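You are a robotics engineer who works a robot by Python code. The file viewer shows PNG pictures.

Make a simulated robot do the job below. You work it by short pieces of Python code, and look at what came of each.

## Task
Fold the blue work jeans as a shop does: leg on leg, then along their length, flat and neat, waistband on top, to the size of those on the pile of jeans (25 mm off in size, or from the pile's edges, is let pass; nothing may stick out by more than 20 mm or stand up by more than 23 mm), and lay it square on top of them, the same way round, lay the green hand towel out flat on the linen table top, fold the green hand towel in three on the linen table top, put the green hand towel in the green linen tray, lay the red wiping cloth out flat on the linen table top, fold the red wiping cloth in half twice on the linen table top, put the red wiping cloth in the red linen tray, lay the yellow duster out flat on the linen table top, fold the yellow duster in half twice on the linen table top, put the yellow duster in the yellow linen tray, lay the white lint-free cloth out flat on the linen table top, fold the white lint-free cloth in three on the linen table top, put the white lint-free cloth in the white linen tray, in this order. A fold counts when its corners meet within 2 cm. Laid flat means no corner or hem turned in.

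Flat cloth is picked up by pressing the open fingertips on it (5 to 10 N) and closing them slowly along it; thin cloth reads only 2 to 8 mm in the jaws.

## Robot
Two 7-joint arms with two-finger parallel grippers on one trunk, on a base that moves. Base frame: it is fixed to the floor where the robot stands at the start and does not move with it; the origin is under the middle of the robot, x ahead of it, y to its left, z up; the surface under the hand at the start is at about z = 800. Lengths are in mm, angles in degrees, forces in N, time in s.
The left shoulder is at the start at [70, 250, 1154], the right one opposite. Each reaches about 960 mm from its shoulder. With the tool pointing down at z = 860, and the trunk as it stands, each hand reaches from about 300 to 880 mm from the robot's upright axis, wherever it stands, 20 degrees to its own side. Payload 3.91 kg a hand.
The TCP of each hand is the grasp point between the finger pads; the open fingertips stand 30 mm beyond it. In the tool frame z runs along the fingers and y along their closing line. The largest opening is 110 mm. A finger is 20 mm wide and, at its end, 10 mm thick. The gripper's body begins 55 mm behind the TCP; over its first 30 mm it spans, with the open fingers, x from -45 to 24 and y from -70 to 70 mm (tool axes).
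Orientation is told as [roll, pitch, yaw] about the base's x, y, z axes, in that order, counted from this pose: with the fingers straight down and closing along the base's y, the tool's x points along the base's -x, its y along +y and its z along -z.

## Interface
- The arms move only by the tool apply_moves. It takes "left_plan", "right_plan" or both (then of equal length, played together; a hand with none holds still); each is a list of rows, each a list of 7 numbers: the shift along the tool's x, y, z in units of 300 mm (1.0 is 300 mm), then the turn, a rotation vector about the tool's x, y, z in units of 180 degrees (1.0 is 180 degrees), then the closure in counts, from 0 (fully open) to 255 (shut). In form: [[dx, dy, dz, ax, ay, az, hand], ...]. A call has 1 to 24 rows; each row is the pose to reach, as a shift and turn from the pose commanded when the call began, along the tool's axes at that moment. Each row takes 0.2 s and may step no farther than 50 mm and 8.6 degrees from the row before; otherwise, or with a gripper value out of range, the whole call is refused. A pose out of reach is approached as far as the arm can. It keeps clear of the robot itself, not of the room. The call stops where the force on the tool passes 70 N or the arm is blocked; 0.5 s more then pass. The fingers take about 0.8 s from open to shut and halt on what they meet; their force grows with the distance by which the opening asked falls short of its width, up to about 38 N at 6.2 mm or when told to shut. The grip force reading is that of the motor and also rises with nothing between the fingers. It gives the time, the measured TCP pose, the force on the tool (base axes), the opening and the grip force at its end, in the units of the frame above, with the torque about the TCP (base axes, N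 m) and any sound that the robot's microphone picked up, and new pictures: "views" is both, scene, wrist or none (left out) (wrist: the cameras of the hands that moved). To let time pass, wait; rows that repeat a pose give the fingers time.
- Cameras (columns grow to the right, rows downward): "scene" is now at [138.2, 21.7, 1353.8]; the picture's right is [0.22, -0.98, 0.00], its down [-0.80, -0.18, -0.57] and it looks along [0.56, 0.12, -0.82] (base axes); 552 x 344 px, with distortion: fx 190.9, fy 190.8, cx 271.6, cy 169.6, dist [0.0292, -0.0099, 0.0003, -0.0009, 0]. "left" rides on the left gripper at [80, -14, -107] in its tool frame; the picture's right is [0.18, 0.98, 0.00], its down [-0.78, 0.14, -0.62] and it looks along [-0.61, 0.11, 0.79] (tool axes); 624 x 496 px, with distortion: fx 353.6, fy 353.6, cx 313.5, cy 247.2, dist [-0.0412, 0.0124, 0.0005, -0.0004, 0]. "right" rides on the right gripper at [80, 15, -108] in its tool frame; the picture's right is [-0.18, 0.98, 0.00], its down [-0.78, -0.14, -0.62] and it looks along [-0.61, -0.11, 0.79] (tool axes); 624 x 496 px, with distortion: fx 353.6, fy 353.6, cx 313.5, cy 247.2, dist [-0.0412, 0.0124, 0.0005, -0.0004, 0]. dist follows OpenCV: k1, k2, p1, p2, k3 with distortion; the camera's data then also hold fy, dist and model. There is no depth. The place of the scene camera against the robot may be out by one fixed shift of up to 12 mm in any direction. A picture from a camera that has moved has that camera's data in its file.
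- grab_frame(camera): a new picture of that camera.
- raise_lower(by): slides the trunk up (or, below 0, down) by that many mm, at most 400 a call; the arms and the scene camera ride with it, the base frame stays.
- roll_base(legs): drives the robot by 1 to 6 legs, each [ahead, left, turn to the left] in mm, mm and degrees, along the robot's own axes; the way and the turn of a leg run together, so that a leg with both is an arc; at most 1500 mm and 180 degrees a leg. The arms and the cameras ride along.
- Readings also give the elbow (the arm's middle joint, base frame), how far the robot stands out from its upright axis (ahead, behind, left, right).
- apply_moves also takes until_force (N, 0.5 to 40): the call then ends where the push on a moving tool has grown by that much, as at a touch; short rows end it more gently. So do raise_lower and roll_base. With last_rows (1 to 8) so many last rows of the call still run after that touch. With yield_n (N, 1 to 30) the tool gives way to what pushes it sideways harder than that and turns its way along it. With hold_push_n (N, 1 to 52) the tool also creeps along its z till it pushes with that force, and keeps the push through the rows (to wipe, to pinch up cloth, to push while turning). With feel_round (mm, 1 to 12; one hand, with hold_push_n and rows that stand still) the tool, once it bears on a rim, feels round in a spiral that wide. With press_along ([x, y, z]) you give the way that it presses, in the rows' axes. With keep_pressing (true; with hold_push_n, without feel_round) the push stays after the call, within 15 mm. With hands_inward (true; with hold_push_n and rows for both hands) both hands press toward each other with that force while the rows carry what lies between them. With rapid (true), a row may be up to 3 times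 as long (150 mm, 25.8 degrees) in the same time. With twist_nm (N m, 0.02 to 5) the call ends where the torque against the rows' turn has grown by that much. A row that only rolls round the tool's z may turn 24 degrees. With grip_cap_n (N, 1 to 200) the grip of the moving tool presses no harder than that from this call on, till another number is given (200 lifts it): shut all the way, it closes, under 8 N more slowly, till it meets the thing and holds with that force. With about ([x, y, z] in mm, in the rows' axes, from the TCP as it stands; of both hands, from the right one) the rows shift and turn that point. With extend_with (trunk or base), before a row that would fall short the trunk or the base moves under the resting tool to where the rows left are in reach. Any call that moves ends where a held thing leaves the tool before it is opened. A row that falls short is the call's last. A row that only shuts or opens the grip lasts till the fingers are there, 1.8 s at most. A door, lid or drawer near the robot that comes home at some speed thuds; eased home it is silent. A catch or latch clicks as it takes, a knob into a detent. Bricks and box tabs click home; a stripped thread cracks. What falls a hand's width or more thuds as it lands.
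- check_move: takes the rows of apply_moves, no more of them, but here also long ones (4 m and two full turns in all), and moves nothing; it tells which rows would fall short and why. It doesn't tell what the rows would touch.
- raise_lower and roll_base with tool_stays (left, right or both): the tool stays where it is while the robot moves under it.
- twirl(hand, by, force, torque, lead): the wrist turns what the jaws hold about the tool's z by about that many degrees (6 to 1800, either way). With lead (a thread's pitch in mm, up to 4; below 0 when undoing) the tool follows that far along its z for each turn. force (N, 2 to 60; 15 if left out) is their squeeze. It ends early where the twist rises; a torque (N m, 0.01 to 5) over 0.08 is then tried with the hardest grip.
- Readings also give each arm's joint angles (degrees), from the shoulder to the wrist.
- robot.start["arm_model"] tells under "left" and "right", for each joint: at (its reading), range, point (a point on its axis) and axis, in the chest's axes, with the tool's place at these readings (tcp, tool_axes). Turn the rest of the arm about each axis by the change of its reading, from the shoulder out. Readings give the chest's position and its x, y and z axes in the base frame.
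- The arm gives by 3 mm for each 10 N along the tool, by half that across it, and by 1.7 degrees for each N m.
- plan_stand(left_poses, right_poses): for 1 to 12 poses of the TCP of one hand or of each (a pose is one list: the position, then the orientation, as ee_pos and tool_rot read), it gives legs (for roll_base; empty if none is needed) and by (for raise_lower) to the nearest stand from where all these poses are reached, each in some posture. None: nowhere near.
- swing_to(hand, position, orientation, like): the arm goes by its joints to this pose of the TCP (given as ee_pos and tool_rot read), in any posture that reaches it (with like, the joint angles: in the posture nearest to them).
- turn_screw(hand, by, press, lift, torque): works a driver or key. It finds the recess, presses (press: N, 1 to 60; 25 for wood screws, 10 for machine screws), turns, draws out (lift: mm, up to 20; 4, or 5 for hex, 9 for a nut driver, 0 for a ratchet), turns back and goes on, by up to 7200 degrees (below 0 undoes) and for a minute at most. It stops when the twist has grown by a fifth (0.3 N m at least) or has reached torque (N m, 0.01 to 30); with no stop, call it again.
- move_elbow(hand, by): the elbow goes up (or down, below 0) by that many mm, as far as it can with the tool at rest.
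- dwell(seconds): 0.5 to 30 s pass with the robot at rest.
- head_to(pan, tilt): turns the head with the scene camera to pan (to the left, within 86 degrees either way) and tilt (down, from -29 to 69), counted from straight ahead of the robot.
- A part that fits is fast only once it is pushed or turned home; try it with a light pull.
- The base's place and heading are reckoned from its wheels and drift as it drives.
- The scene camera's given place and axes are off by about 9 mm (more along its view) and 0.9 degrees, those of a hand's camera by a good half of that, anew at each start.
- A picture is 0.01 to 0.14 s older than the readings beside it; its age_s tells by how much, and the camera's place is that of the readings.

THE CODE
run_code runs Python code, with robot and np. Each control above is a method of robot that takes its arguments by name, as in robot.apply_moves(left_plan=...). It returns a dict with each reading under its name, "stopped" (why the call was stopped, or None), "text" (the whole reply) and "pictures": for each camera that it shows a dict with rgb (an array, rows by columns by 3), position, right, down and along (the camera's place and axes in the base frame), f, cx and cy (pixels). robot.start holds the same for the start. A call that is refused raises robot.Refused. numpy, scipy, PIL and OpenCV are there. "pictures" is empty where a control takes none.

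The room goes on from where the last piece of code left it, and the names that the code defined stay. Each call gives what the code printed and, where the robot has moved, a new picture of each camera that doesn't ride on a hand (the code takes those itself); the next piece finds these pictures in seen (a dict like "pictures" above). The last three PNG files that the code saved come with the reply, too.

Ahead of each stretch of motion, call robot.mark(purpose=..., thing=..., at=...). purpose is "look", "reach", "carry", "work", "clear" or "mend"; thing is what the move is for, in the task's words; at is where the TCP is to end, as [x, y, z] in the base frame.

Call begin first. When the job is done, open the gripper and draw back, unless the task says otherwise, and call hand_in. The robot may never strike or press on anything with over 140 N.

Request:
begin()

```text
The code runs in /workdir/runs/start0.
clock: 0.0
left_ee_pos: [399.4, 599.6, 1102.0]
left_tool_rot: [-0.1, 0.1, 0.0]
left_force: [0.2, 0.0, -0.1]
left_torque: [0.0, 0.01, 0.03]
left_gripper_width: 110.0
left_grip_force: 0.1
left_joint angles: [-38.3, 84.8, 63.9, 106.0, 93.1, -115.5, 12.6]
left_elbow: [67.2, 647.4, 1136.4]
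right_ee_pos: [416.3, 84.5, 1131.3]
right_tool_rot: [0.0, -0.1, -0.1]
right_force: [0.2, 0.3, 0.6]
right_torque: [0.01, 0.0, 0.02]
right_gripper_width: 110.2
right_grip_force: 0.1
right_joint angles: [90.1, 2.2, -63.9, 104.1, 96.7, -115.1, 103.4]
right_elbow: [469.0, -248.0, 1163.7]
trunk travel left (down, up): [-589.0, 351.0]
robot x, y, heading: [-1.0, -2.5, 0.4]
stands out: [536.0, 290.0, 716.0, 321.0]
chest position: [4.3, 2.4, 1154.8]
chest axes: [[1.0, 0.0, -0.003], [0.0, 1.0, -0.0023], [0.003, 0.0023, 1.0]]
head pan, tilt: [12.4, 55.2]
at 0 s; pictures: scene
```

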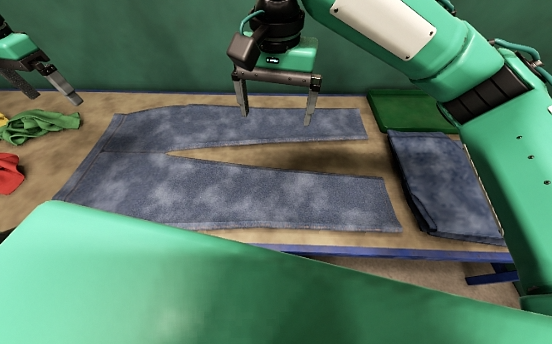

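```python
import cv2, json
from PIL import Image
print(robot.start.keys())
print(robot.start['text'])
print(robot.start['arm_model'])
def save(p,name,s=2):
    im=Image.fromarray(p['rgb']); im=im.resize((im.width*s,im.height*s),Image.LANCZOS); im.save(name)
for c in ['scene','left','right']:
    r=robot.grab_frame(camera=c)
    p=r['pictures'][c]
    print({k:v for k,v in p.items() if k!='rgb'})
    save(p,c+'.png',3 if c=='scene' else 2)
print([m for m in dir(robot) if not m.startswith('_')])
```

```text
dict_keys(['stopped', 'text', 'clock', 'left_ee_pos', 'left_tool_rot', 'left_force', 'left_torque', 'left_gripper_width', 'left_grip_force', 'left_joint angles', 'left_elbow', 'right_ee_pos', 'right_tool_rot', 'right_force', 'right_torque', 'right_gripper_width', 'right_grip_force', 'right_joint angles', 'right_elbow', 'trunk travel left (down, up)', 'robot x, y, heading', 'stands out', 'chest position', 'chest axes', 'head pan, tilt', 'pictures', 'arm_model'])
clock: 0.0
left_ee_pos: [399.4, 599.6, 1102.0]
left_tool_rot: [-0.1, 0.1, 0.0]
left_force: [0.2, 0.0, -0.1]
left_torque: [0.0, 0.01, 0.03]
left_gripper_width: 110.0
left_grip_force: 0.1
left_joint angles: [-38.3, 84.8, 63.9, 106.0, 93.1, -115.5, 12.6]
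left_elbow: [67.2, 647.4, 1136.4]
right_ee_pos: [416.3, 84.5, 1131.3]
right_tool_rot: [0.0, -0.1, -0.1]
right_force: [0.2, 0.3, 0.6]
right_torque: [0.01, 0.0, 0.02]
right_gripper_width: 110.2
right_grip_force: 0.1
right_joint angles: [90.1, 2.2, -63.9, 104.1, 96.7, -115.1, 103.4]
right_elbow: [469.0, -248.0, 1163.7]
trunk travel left (down, up): [-589.0, 351.0]
robot x, y, heading: [-1.0, -2.5, 0.4]
stands out: [536.0, 290.0, 716.0, 321.0]
chest position: [4.3, 2.4, 1154.8]
chest axes: [[1.0, 0.0, -0.003], [0.0, 1.0, -0.0023], [0.003, 0.0023, 1.0]]
head pan, tilt: [12.4, 55.2]
{'left': {'at': [-38.26, 84.83, 63.89, 106.02, 93.11, -115.53, 12.56], 'range': [[-66.0, 170.0], [-23.0, 147.0], [-147.0, 147.0], [2.0, 144.0], [-164.0, 164.0], [-115.0, 115.0], [-172.0, 172.0]], 'point': [[66.5, 171.7, 0.9], [66.5, 247.3, 1.1], [59.9, 366.9, -7.1], [62.3, 647.4, -17.7], [170.2, 643.5, 34.9], [391.2, 593.6, 144.2], [391.5, 593.8, 89.2]], 'axis': [[0.0, -1.0, -0.0023], [0.787, 0.0014, -0.6169], [0.0556, -0.9961, 0.0686], [0.4363, -0.0376, -0.899], [-0.8785, 0.1982, -0.4346], [-0.2179, -0.976, -0.0046], [-0.005, -0.0036, 1.0]], 'slides': [False, False, False, False, False, False, False], 'tcp': [392.2, 594.3, -45.8], 'tool_axes': [[-1.0, 0.0005, -0.005], [0.0004, 1.0, 0.0036], [0.005, 0.0036, -1.0]]}, 'right': {'at': [90.11, 2.25, -63.94, 104.13, 96.75, -115.14, 103.39], 'range': [[-66.0, 170.0], [-23.0, 147.0], [-147.0, 147.0], [2.0, 144.0], [-164.0, 164.0], [-115.0, 115.0], [-172.0, 172.0]], 'point': [[66.5, -177.1, 0.1], [66.5, -252.7, -0.1], [186.5, -257.4, 0.5], [466.9, -250.4, 10.7], [461.3, -142.7, 63.5], [408.0, 78.4, 171.0], [408.3, 78.6, 116.0]], 'axis': [[0.0, -1.0, -0.0023], [0.0049, 0.0023, -1.0], [0.9992, -0.0392, 0.0048], [-0.0217, -0.4411, 0.8972], [-0.2119, 0.879, 0.4271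], [0.9728, 0.2314, 0.0064], [0.0056, 0.0039, -1.0]], 'slides': [False, False, False, False, False, False, False], 'tcp': [409.1, 79.2, -19.0], 'tool_axes': [[-1.0, 0.0001, -0.0056], [0.0001, 1.0, 0.0039], [0.0056, 0.0039, -1.0]]}}
{'position': array([ 138.2,   21.7, 1353.8]), 'right': array([ 0.2153, -0.9766,  0.0016]), 'down': array([-0.8032, -0.178 , -0.5685]), 'along': array([ 0.5554,  0.1211, -0.8227]), 'f': 190.9, 'cx': 271.6, 'cy': 169.6, 'fy': 190.8, 'dist': array([ 0.0292, -0.0099,  0.0003, -0.0009,  0.    ]), 'model': 'radial', 'age_s': 0.112}
{'position': array([ 318.2,  585.4, 1210.9]), 'right': array([-0.178 ,  0.984 , -0.0019]), 'down': array([0.7754, 0.1415, 0.6154]), 'along': array([ 0.6058,  0.1081, -0.7882]), 'f': 353.6, 'cx': 313.5, 'cy': 247.2, 'fy': 353.6, 'dist': array([-0.0412,  0.0124,  0.0005, -0.0004,  0.    ]), 'model': 'radial', 'age_s': 0.111}
{'position': array([ 334.7,   99.7, 1238.5]), 'right': array([ 0.178 ,  0.984 , -0.0011]), 'down': array([ 0.7757, -0.1397,  0.6154]), 'along': array([ 0.6054, -0.1104, -0.7882]), 'f': 353.6, 'cx': 313.5, 'cy': 247.2, 'fy': 353.6, 'dist': array([-0.0412,  0.0124,  0.0005, -0.0004,  0.    ]), 'model': 'radial', 'age_s': 0.096}
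['Refused', 'start']
at 0 s; pictures: scene.png, left.png, right.png
```

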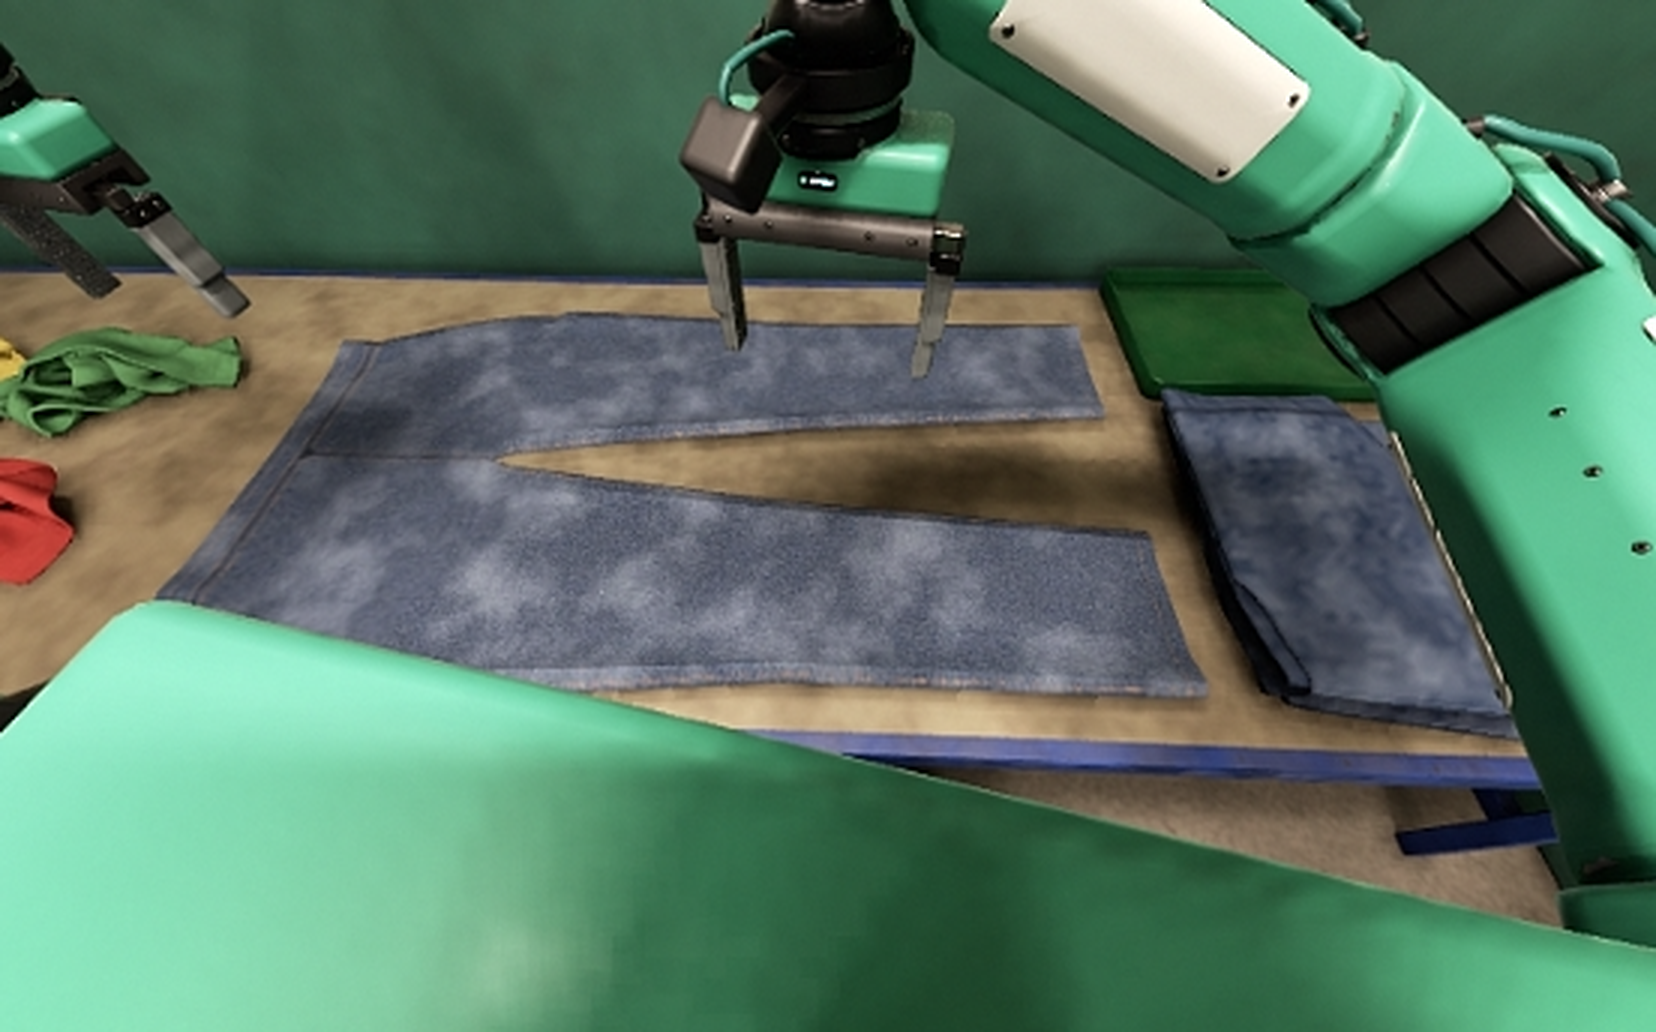

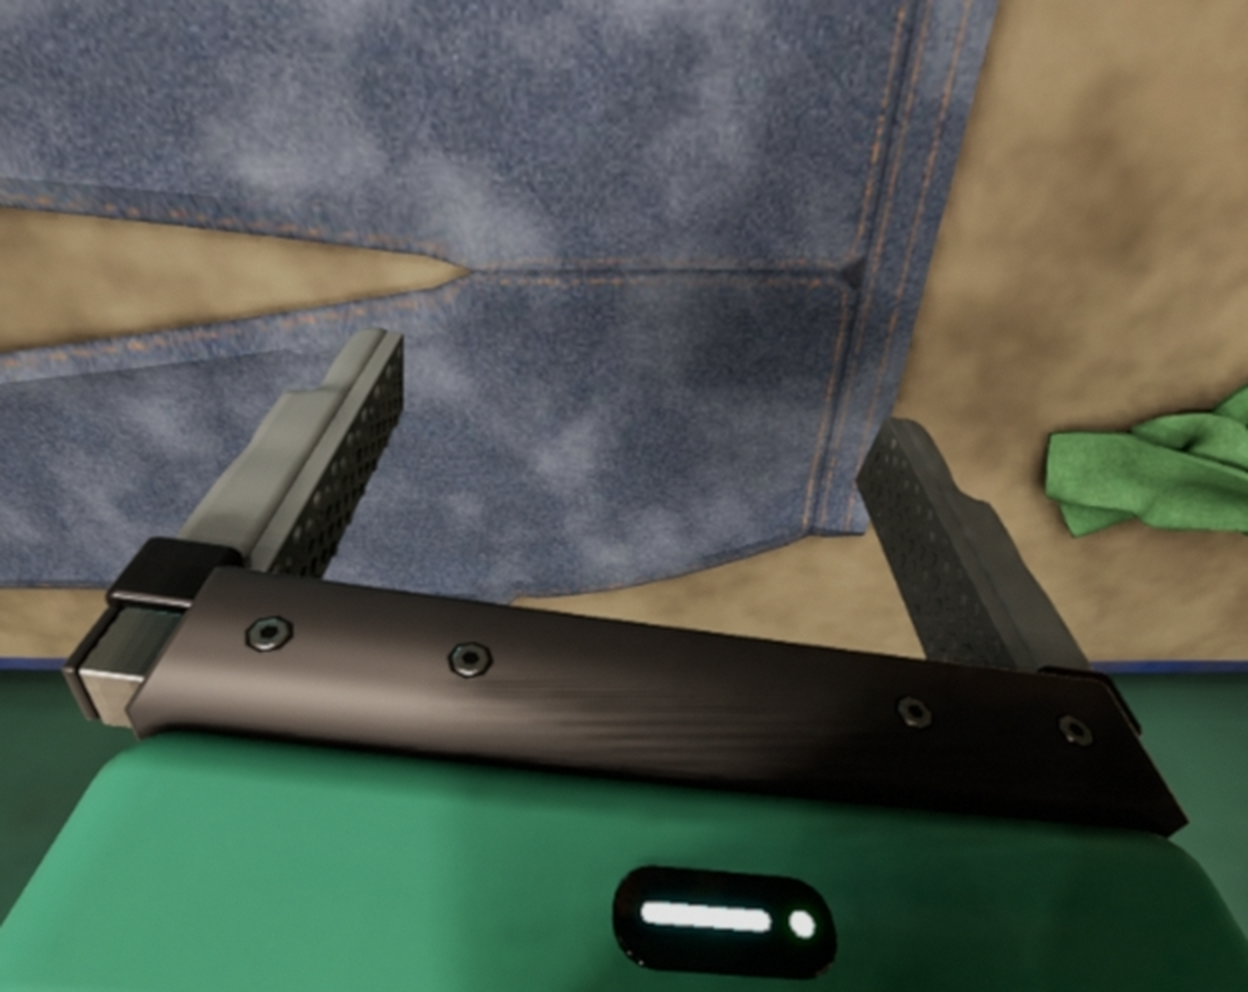

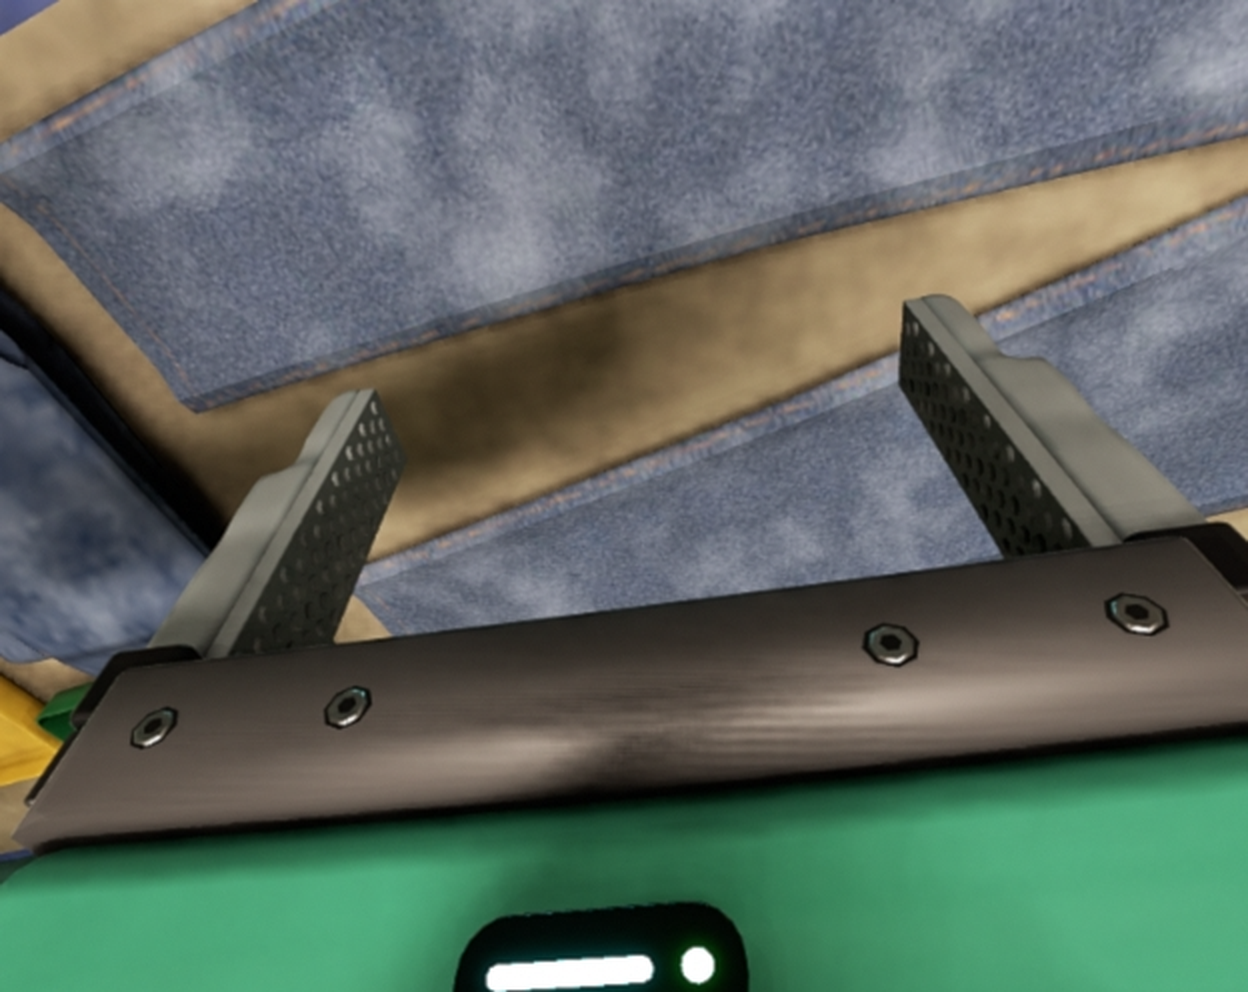

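```python
from PIL import ImageDraw
from scipy.spatial.transform import Rotation as Rot
def proj(p,P):
    P=np.asarray(P,float); d=P-p['position']
    x=d@p['right']; y=d@p['down']; z=d@p['along']
    zz=np.where(z>1,z,1); x=x/zz; y=y/zz
    k1,k2,p1,p2,k3=p['dist']; r2=x*x+y*y
    f=1+k1*r2+k2*r2*r2+k3*r2**3
    xd=x*f+2*p1*x*y+p2*(r2+2*x*x); yd=y*f+p1*(r2+2*y*y)+2*p2*x*y
    u=p['f']*xd+p['cx']; v=p['fy']*yd+p['cy']
    bad=(z<=1)|(r2>3.6)
    return np.where(bad,-1e4,u),np.where(bad,-1e4,v)
def ray(p,u,v):
    K=np.array([[p['f'],0,p['cx']],[0,p['fy'],p['cy']],[0,0,1]])
    n=cv2.undistortPointsIter(np.array([[[u,v]]],float),K,np.array(p['dist'],float),None,None,(cv2.TERM_CRITERIA_COUNT|cv2.TERM_CRITERIA_EPS,50,1e-9))[0,0]
    return n[0]*p['right']+n[1]*p['down']+p['along']
def hit(p,u,v,z=800):
    d=ray(p,u,v); return p['position']+d*(z-p['position'][2])/d[2]
def ortho_arr(p,xr,yr,z=800,s=1.0):
    W=int((yr[1]-yr[0])*s); H=int((xr[1]-xr[0])*s)
    yy=yr[1]-(np.arange(W)+.5)/s; xx=xr[1]-(np.arange(H)+.5)/s
    X,Y=np.meshgrid(xx,yy,indexing='ij')
    u,v=proj(p,np.stack([X,Y,np.full_like(X,z)],-1))
    return cv2.remap(p['rgb'],u.astype(np.float32),v.astype(np.float32),cv2.INTER_CUBIC)
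def grid(a,xr,yr,s,step=100,pts=None,gain=1.0):
    if gain!=1: a=(255*(a/255.)**(1/gain)).astype(np.uint8)
    im=Image.fromarray(a); d=ImageDraw.Draw(im,'RGBA')
    for x in range(int(np.ceil(xr[0]/step))*step,int(xr[1])+1,step):
        r=(xr[1]-x)*s; d.line([(0,r),(im.width,r)],fill=(255,255,255,70)); d.text((2,r+1),str(x),fill=(255,255,0,255))
    for y in range(int(np.ceil(yr[0]/step))*step,int(yr[1])+1,step):
        c=(yr[1]-y)*s; d.line([(c,0),(c,im.height)],fill=(255,255,255,70)); d.text((c+2,2),str(y),fill=(255,255,0,255))
    for q in (pts or []):
        c=(yr[1]-q[1])*s; r=(xr[1]-q[0])*s; d.ellipse([c-3,r-3,c+3,r+3],outline=(255,0,255,255))
    return im
def ortho(p,xr,yr,z=800,s=1.0,name='o.png',step=100,pts=None,gain=1.0):
    grid(ortho_arr(p,xr,yr,z,s),xr,yr,s,step,pts,gain).save(name)
def grab(c): return robot.grab_frame(camera=c)['pictures'][c]
P0={c:grab(c) for c in ['scene','left','right']}
for c in P0: ortho(P0[c],(150,1100),(-700,1100),800,0.9,'o_'+c+'.png')
```

```text
at 0 s; pictures: o_scene.png, o_left.png, o_right.png
```

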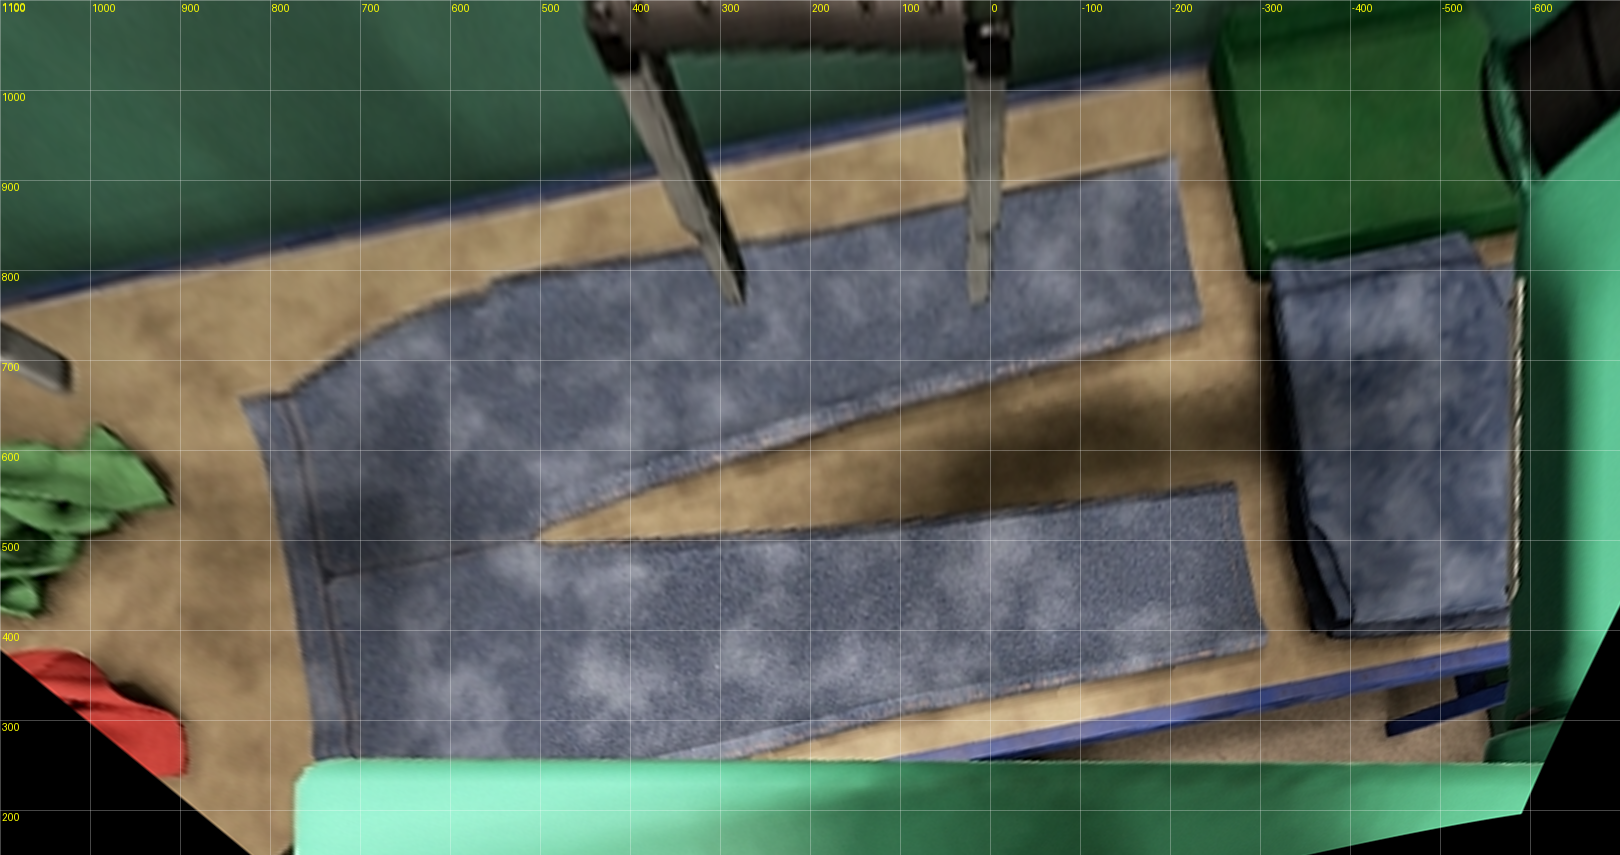

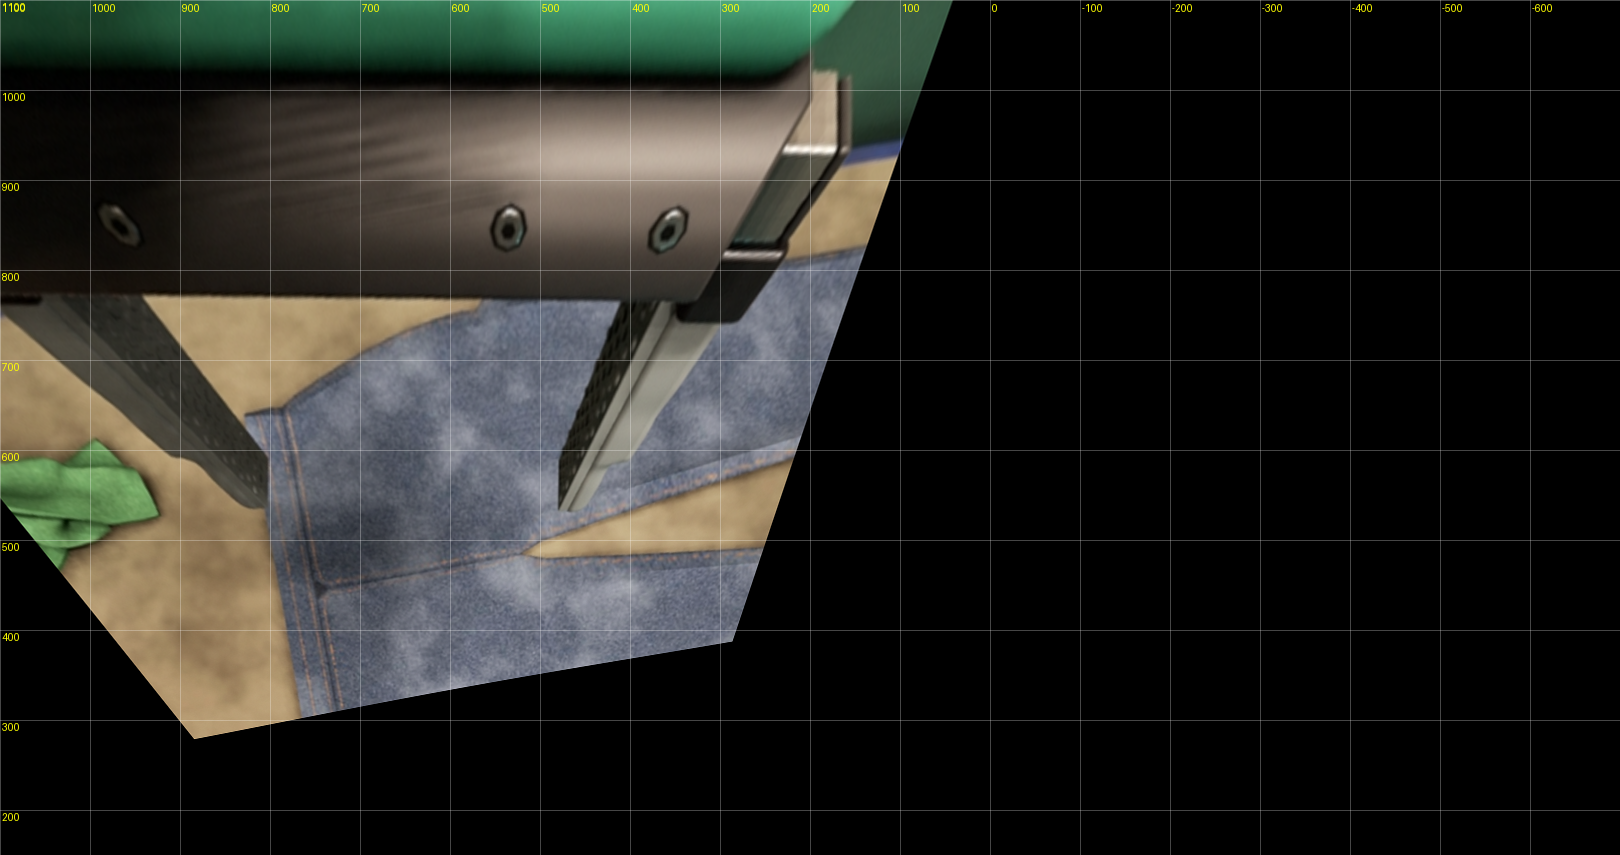

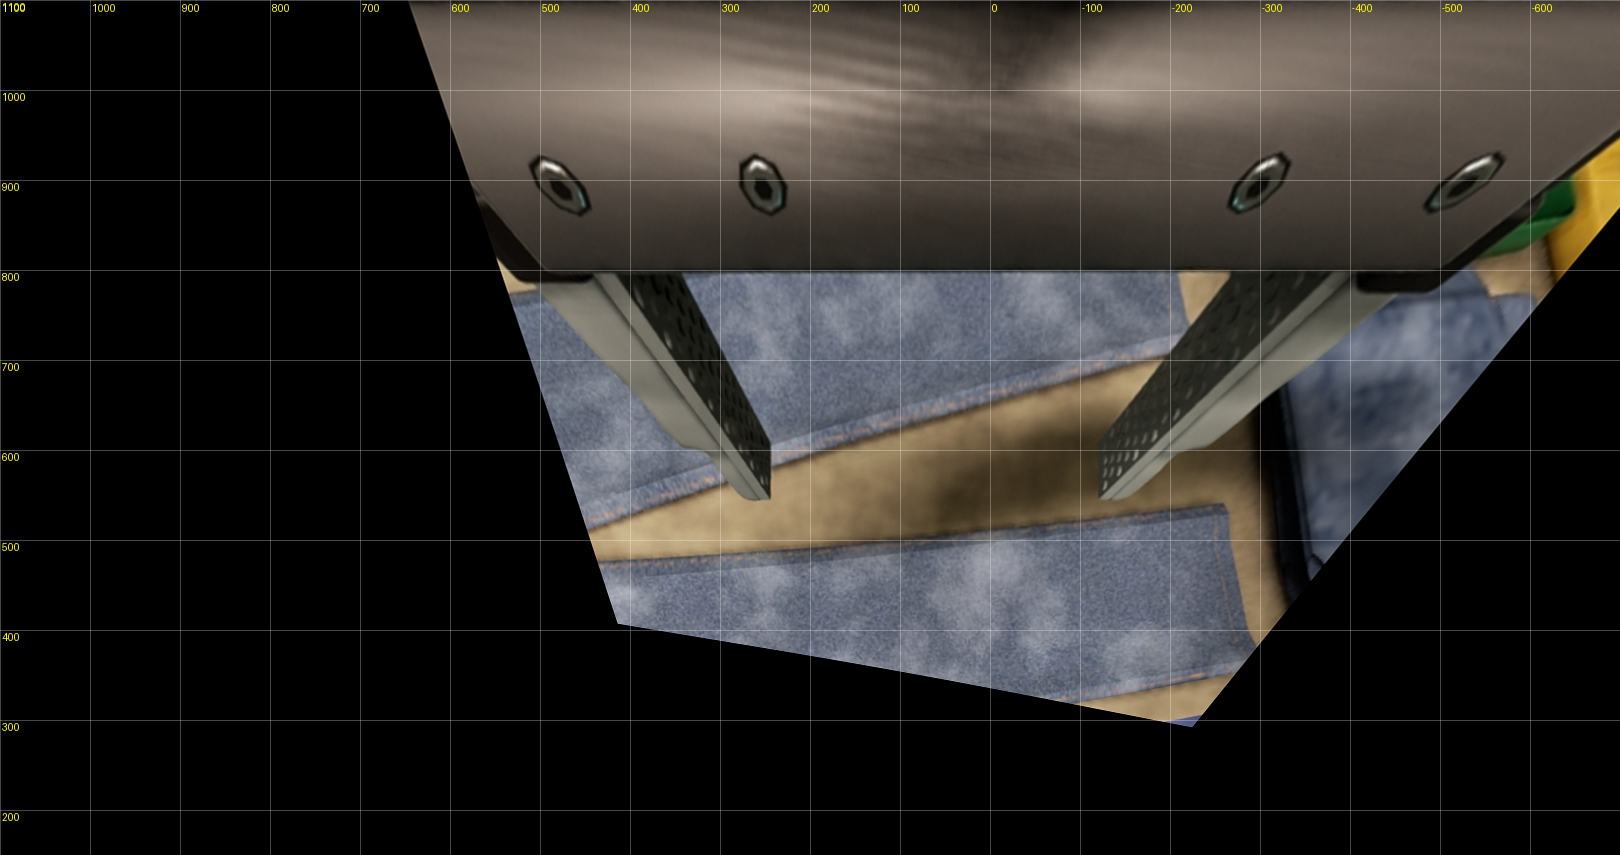

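```python
robot.mark(purpose="look",thing="cloths and linen trays on the table",at=[416,85,1131])
r=robot.head_to(pan=60,tilt=42); pL=r['pictures']['scene']; save(pL,'a.png',3)
r=robot.head_to(pan=-50,tilt=42); pR=r['pictures']['scene']; save(pR,'b.png',3)
print(r['text'])
ortho(pL,(-200,1000),(300,2000),800,0.9,'c.png')
```

```text
clock: 3.8
left_ee_pos: [399.3, 599.6, 1102.3]
left_tool_rot: [-0.1, 0.1, 0.0]
left_force: [0.4, 0.0, -0.6]
left_torque: [-0.01, 0.0, -0.01]
left_gripper_width: 110.0
left_grip_force: 0.1
left_joint angles: [-38.2, 84.9, 63.9, 106.0, 93.2, -115.6, 12.6]
left_elbow: [67.2, 647.4, 1136.4]
right_ee_pos: [416.7, 84.5, 1131.4]
right_tool_rot: [-0.1, 0.0, -0.1]
right_force: [-0.8, 0.2, 0.1]
right_torque: [0.0, 0.02, 0.02]
right_gripper_width: 110.2
right_grip_force: 0.1
right_joint angles: [90.1, 2.2, -63.9, 104.0, 96.8, -115.2, 103.3]
right_elbow: [469.0, -248.0, 1163.7]
trunk travel left (down, up): [-589.0, 351.0]
robot x, y, heading: [-1.0, -2.5, 0.4]
stands out: [536.0, 290.0, 716.0, 321.0]
chest position: [4.2, 2.3, 1154.8]
chest axes: [[1.0, 0.0, -0.003], [0.0, 1.0, -0.0023], [0.003, 0.0023, 1.0]]
head pan, tilt: [-49.9, 42.0]
at 4 s; pictures: scene, a.png, b.png, c.png
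```

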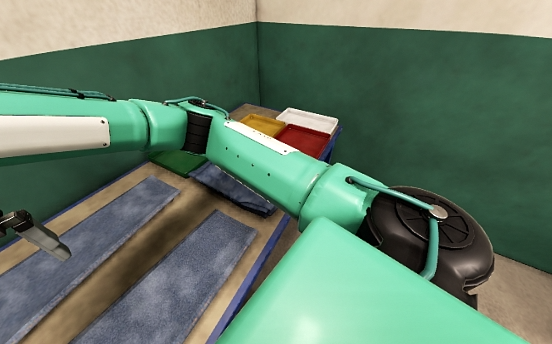

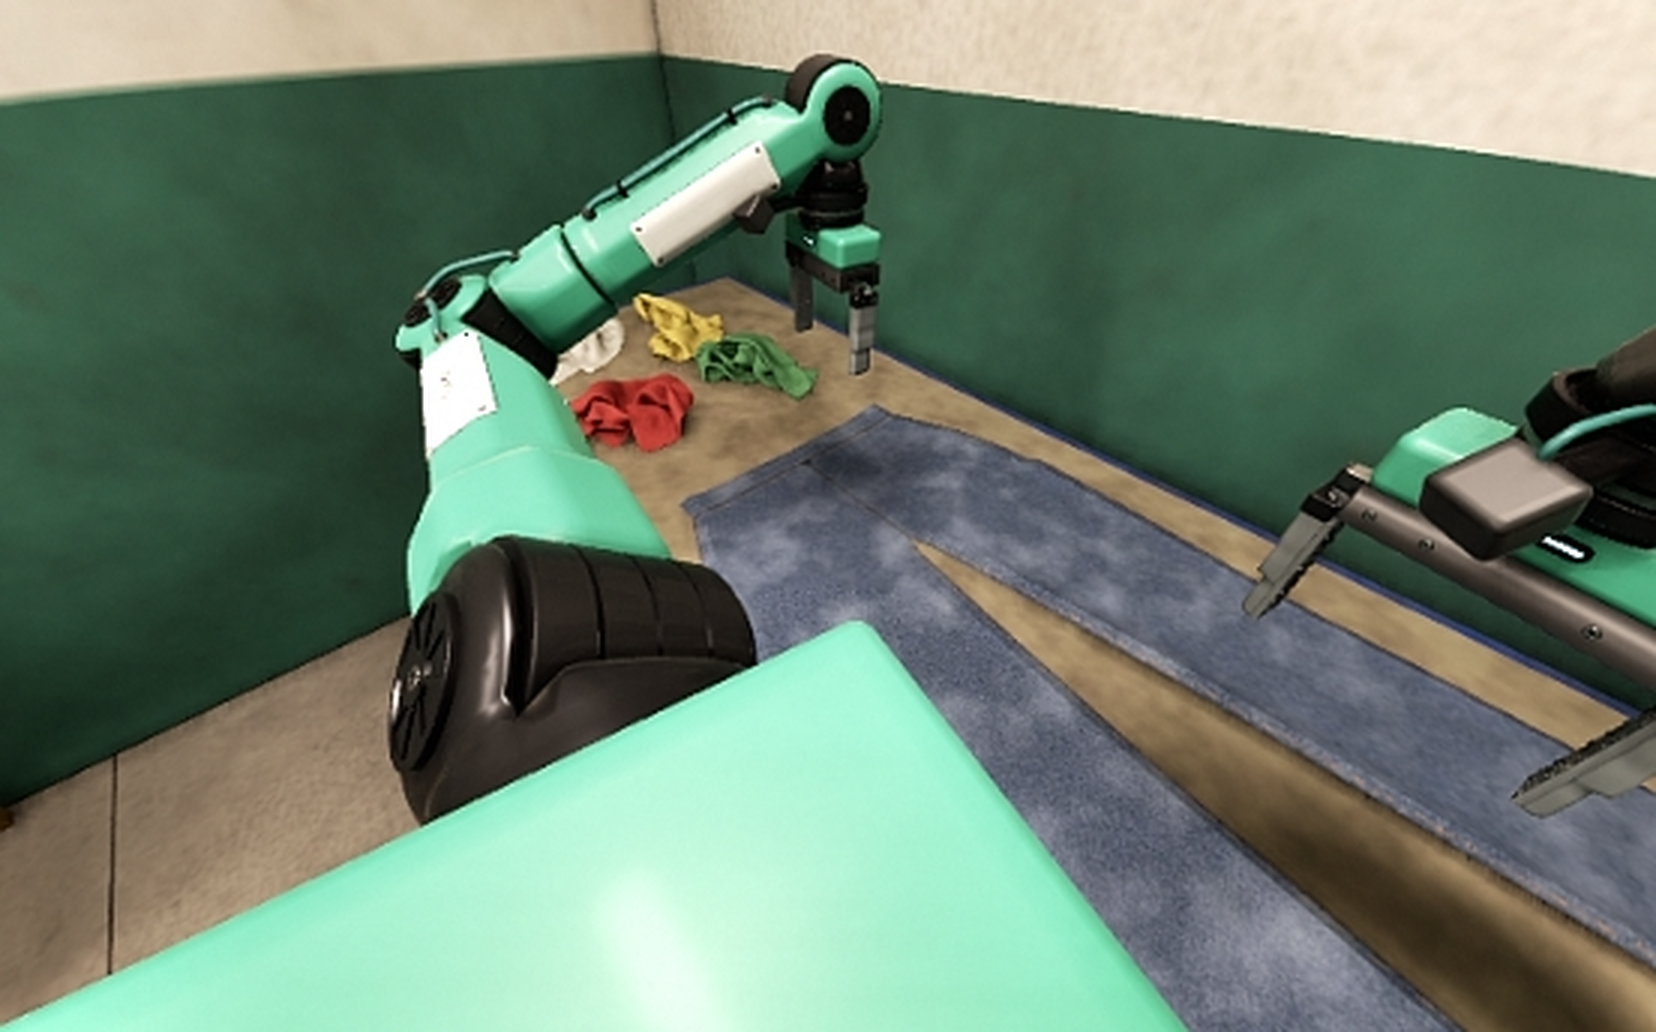

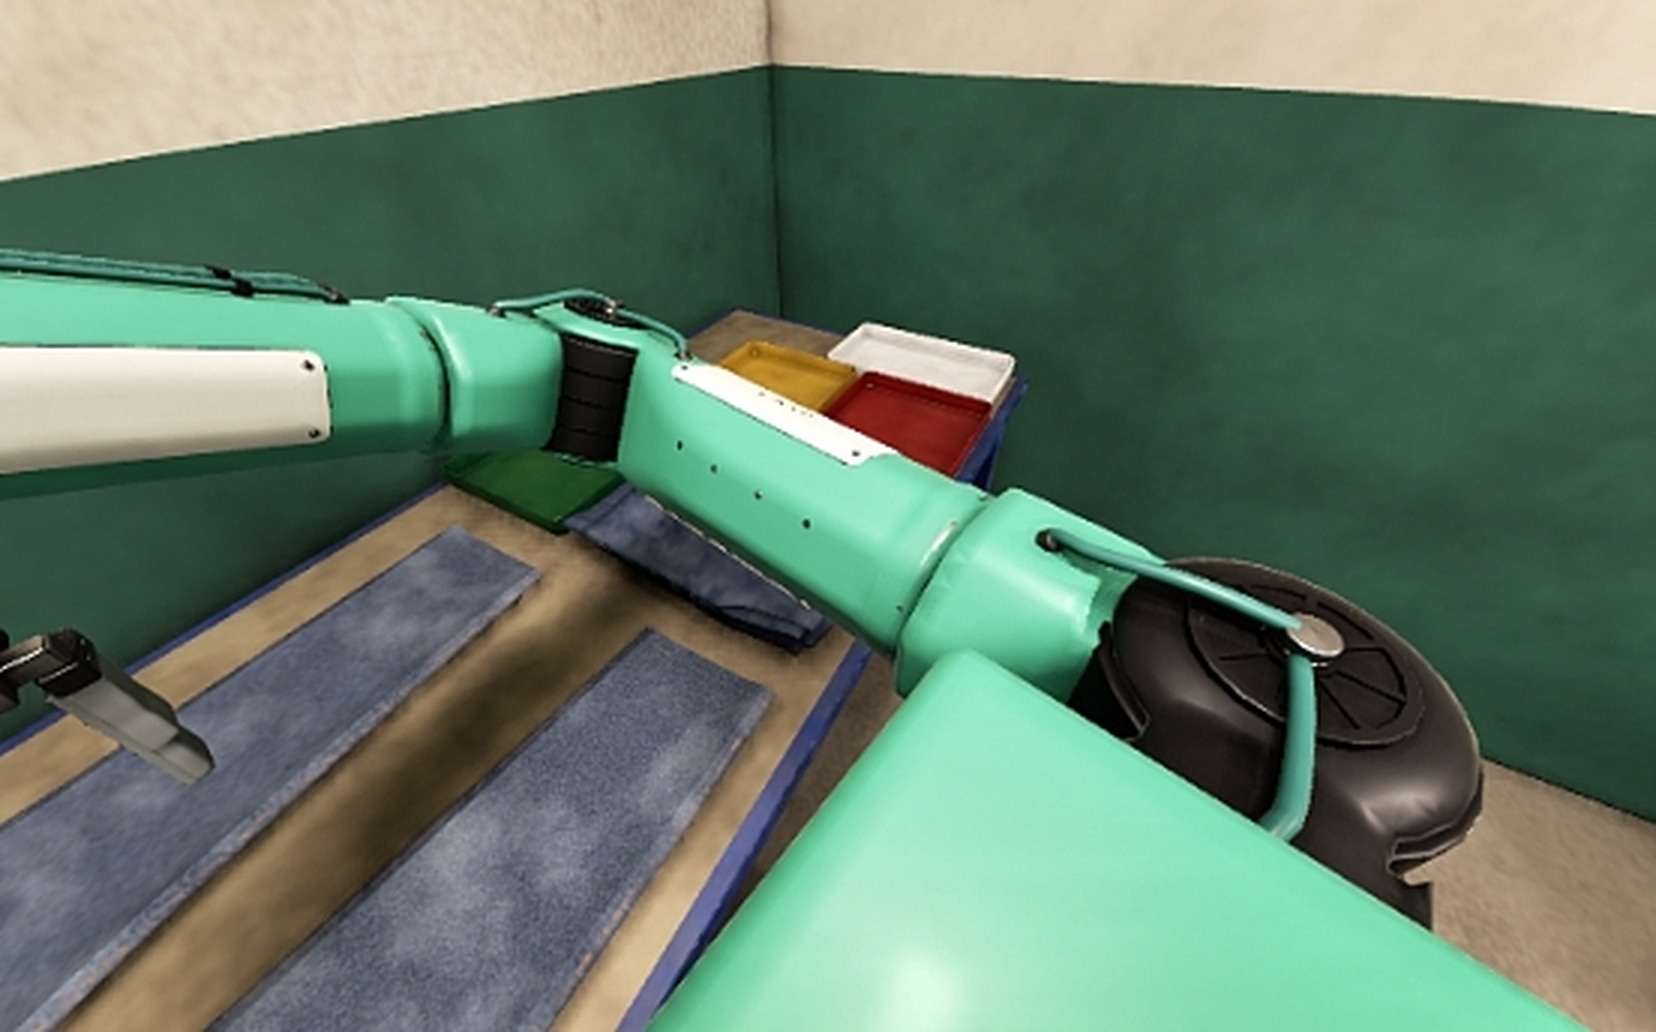

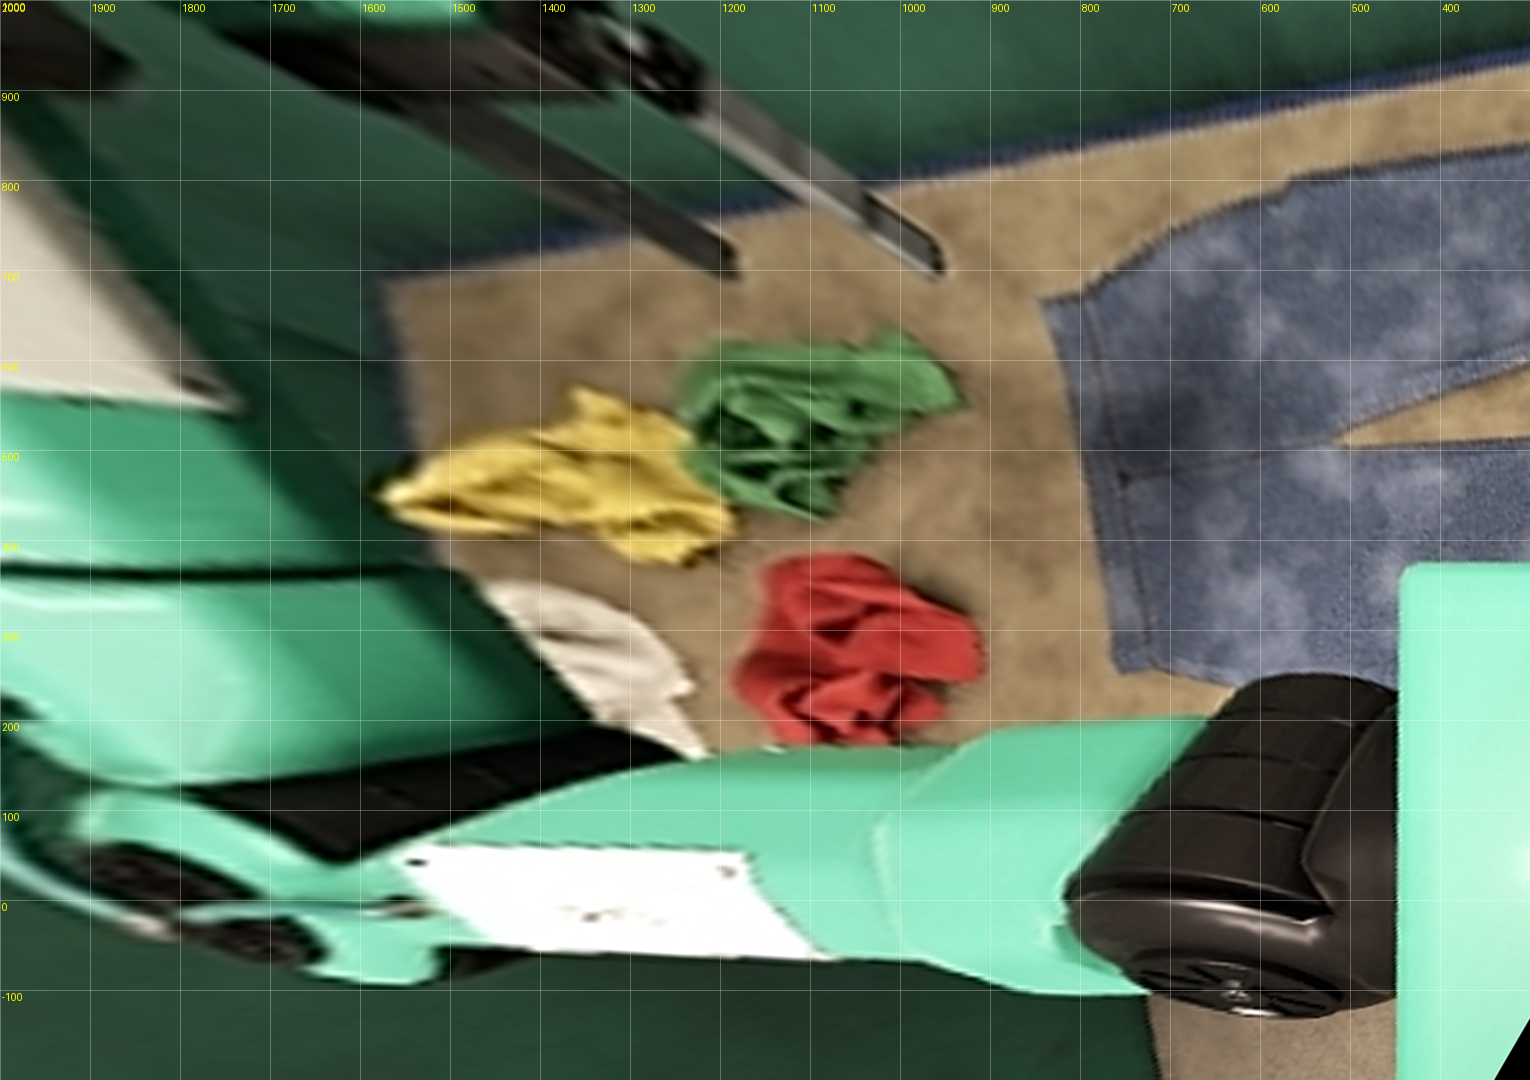

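```python
TH=11.0
def Rz(a): return Rot.from_euler('z',a,degrees=True).as_matrix()
def T2B(p): return Rz(TH)@np.asarray(p,float)
def B2T(p): return Rz(-TH)@np.asarray(p,float)
def camT(p):
    q=dict(p)
    for k in ['position','right','down','along']: q[k]=B2T(p[k])
    return q
s0=camT(P0['scene'])
print('foot',hit(s0,467,279,40),hit(s0,517,270,40),hit(s0,500,270,40))
ortho(s0,(200,1050),(-800,850),800,0.95,'a.png')
ortho(camT(pR),(150,1100),(-1600,-200),800,0.9,'b.png')
ortho(s0,(250,800),(-800,-350),840,1.8,'c.png',step=50,gain=1.6)
for pitch in [0,-20]:
    lp=[list(T2B([785,660,830]))+[0,pitch,TH], list(T2B([390,660,840]))+[0,pitch,TH]]
    rp=[list(T2B([850,-340,830]))+[0,pitch,TH], list(T2B([325,-340,840]))+[0,pitch,TH]]
    print(robot.plan_stand(left_poses=lp,right_poses=rp)['text'])
```

```text
foot [  291.1334994  -1161.32459955    40.        ] [  346.48484813 -1493.36638358    40.        ] [  344.5072048  -1388.40478022    40.        ]
legs: [[225.0, 225.0, 0.0]]
by: 0.0
legs: [[225.0, 225.0, 0.0]]
by: 0.0
at 4 s; pictures: scene, a.png, b.png, c.png
```

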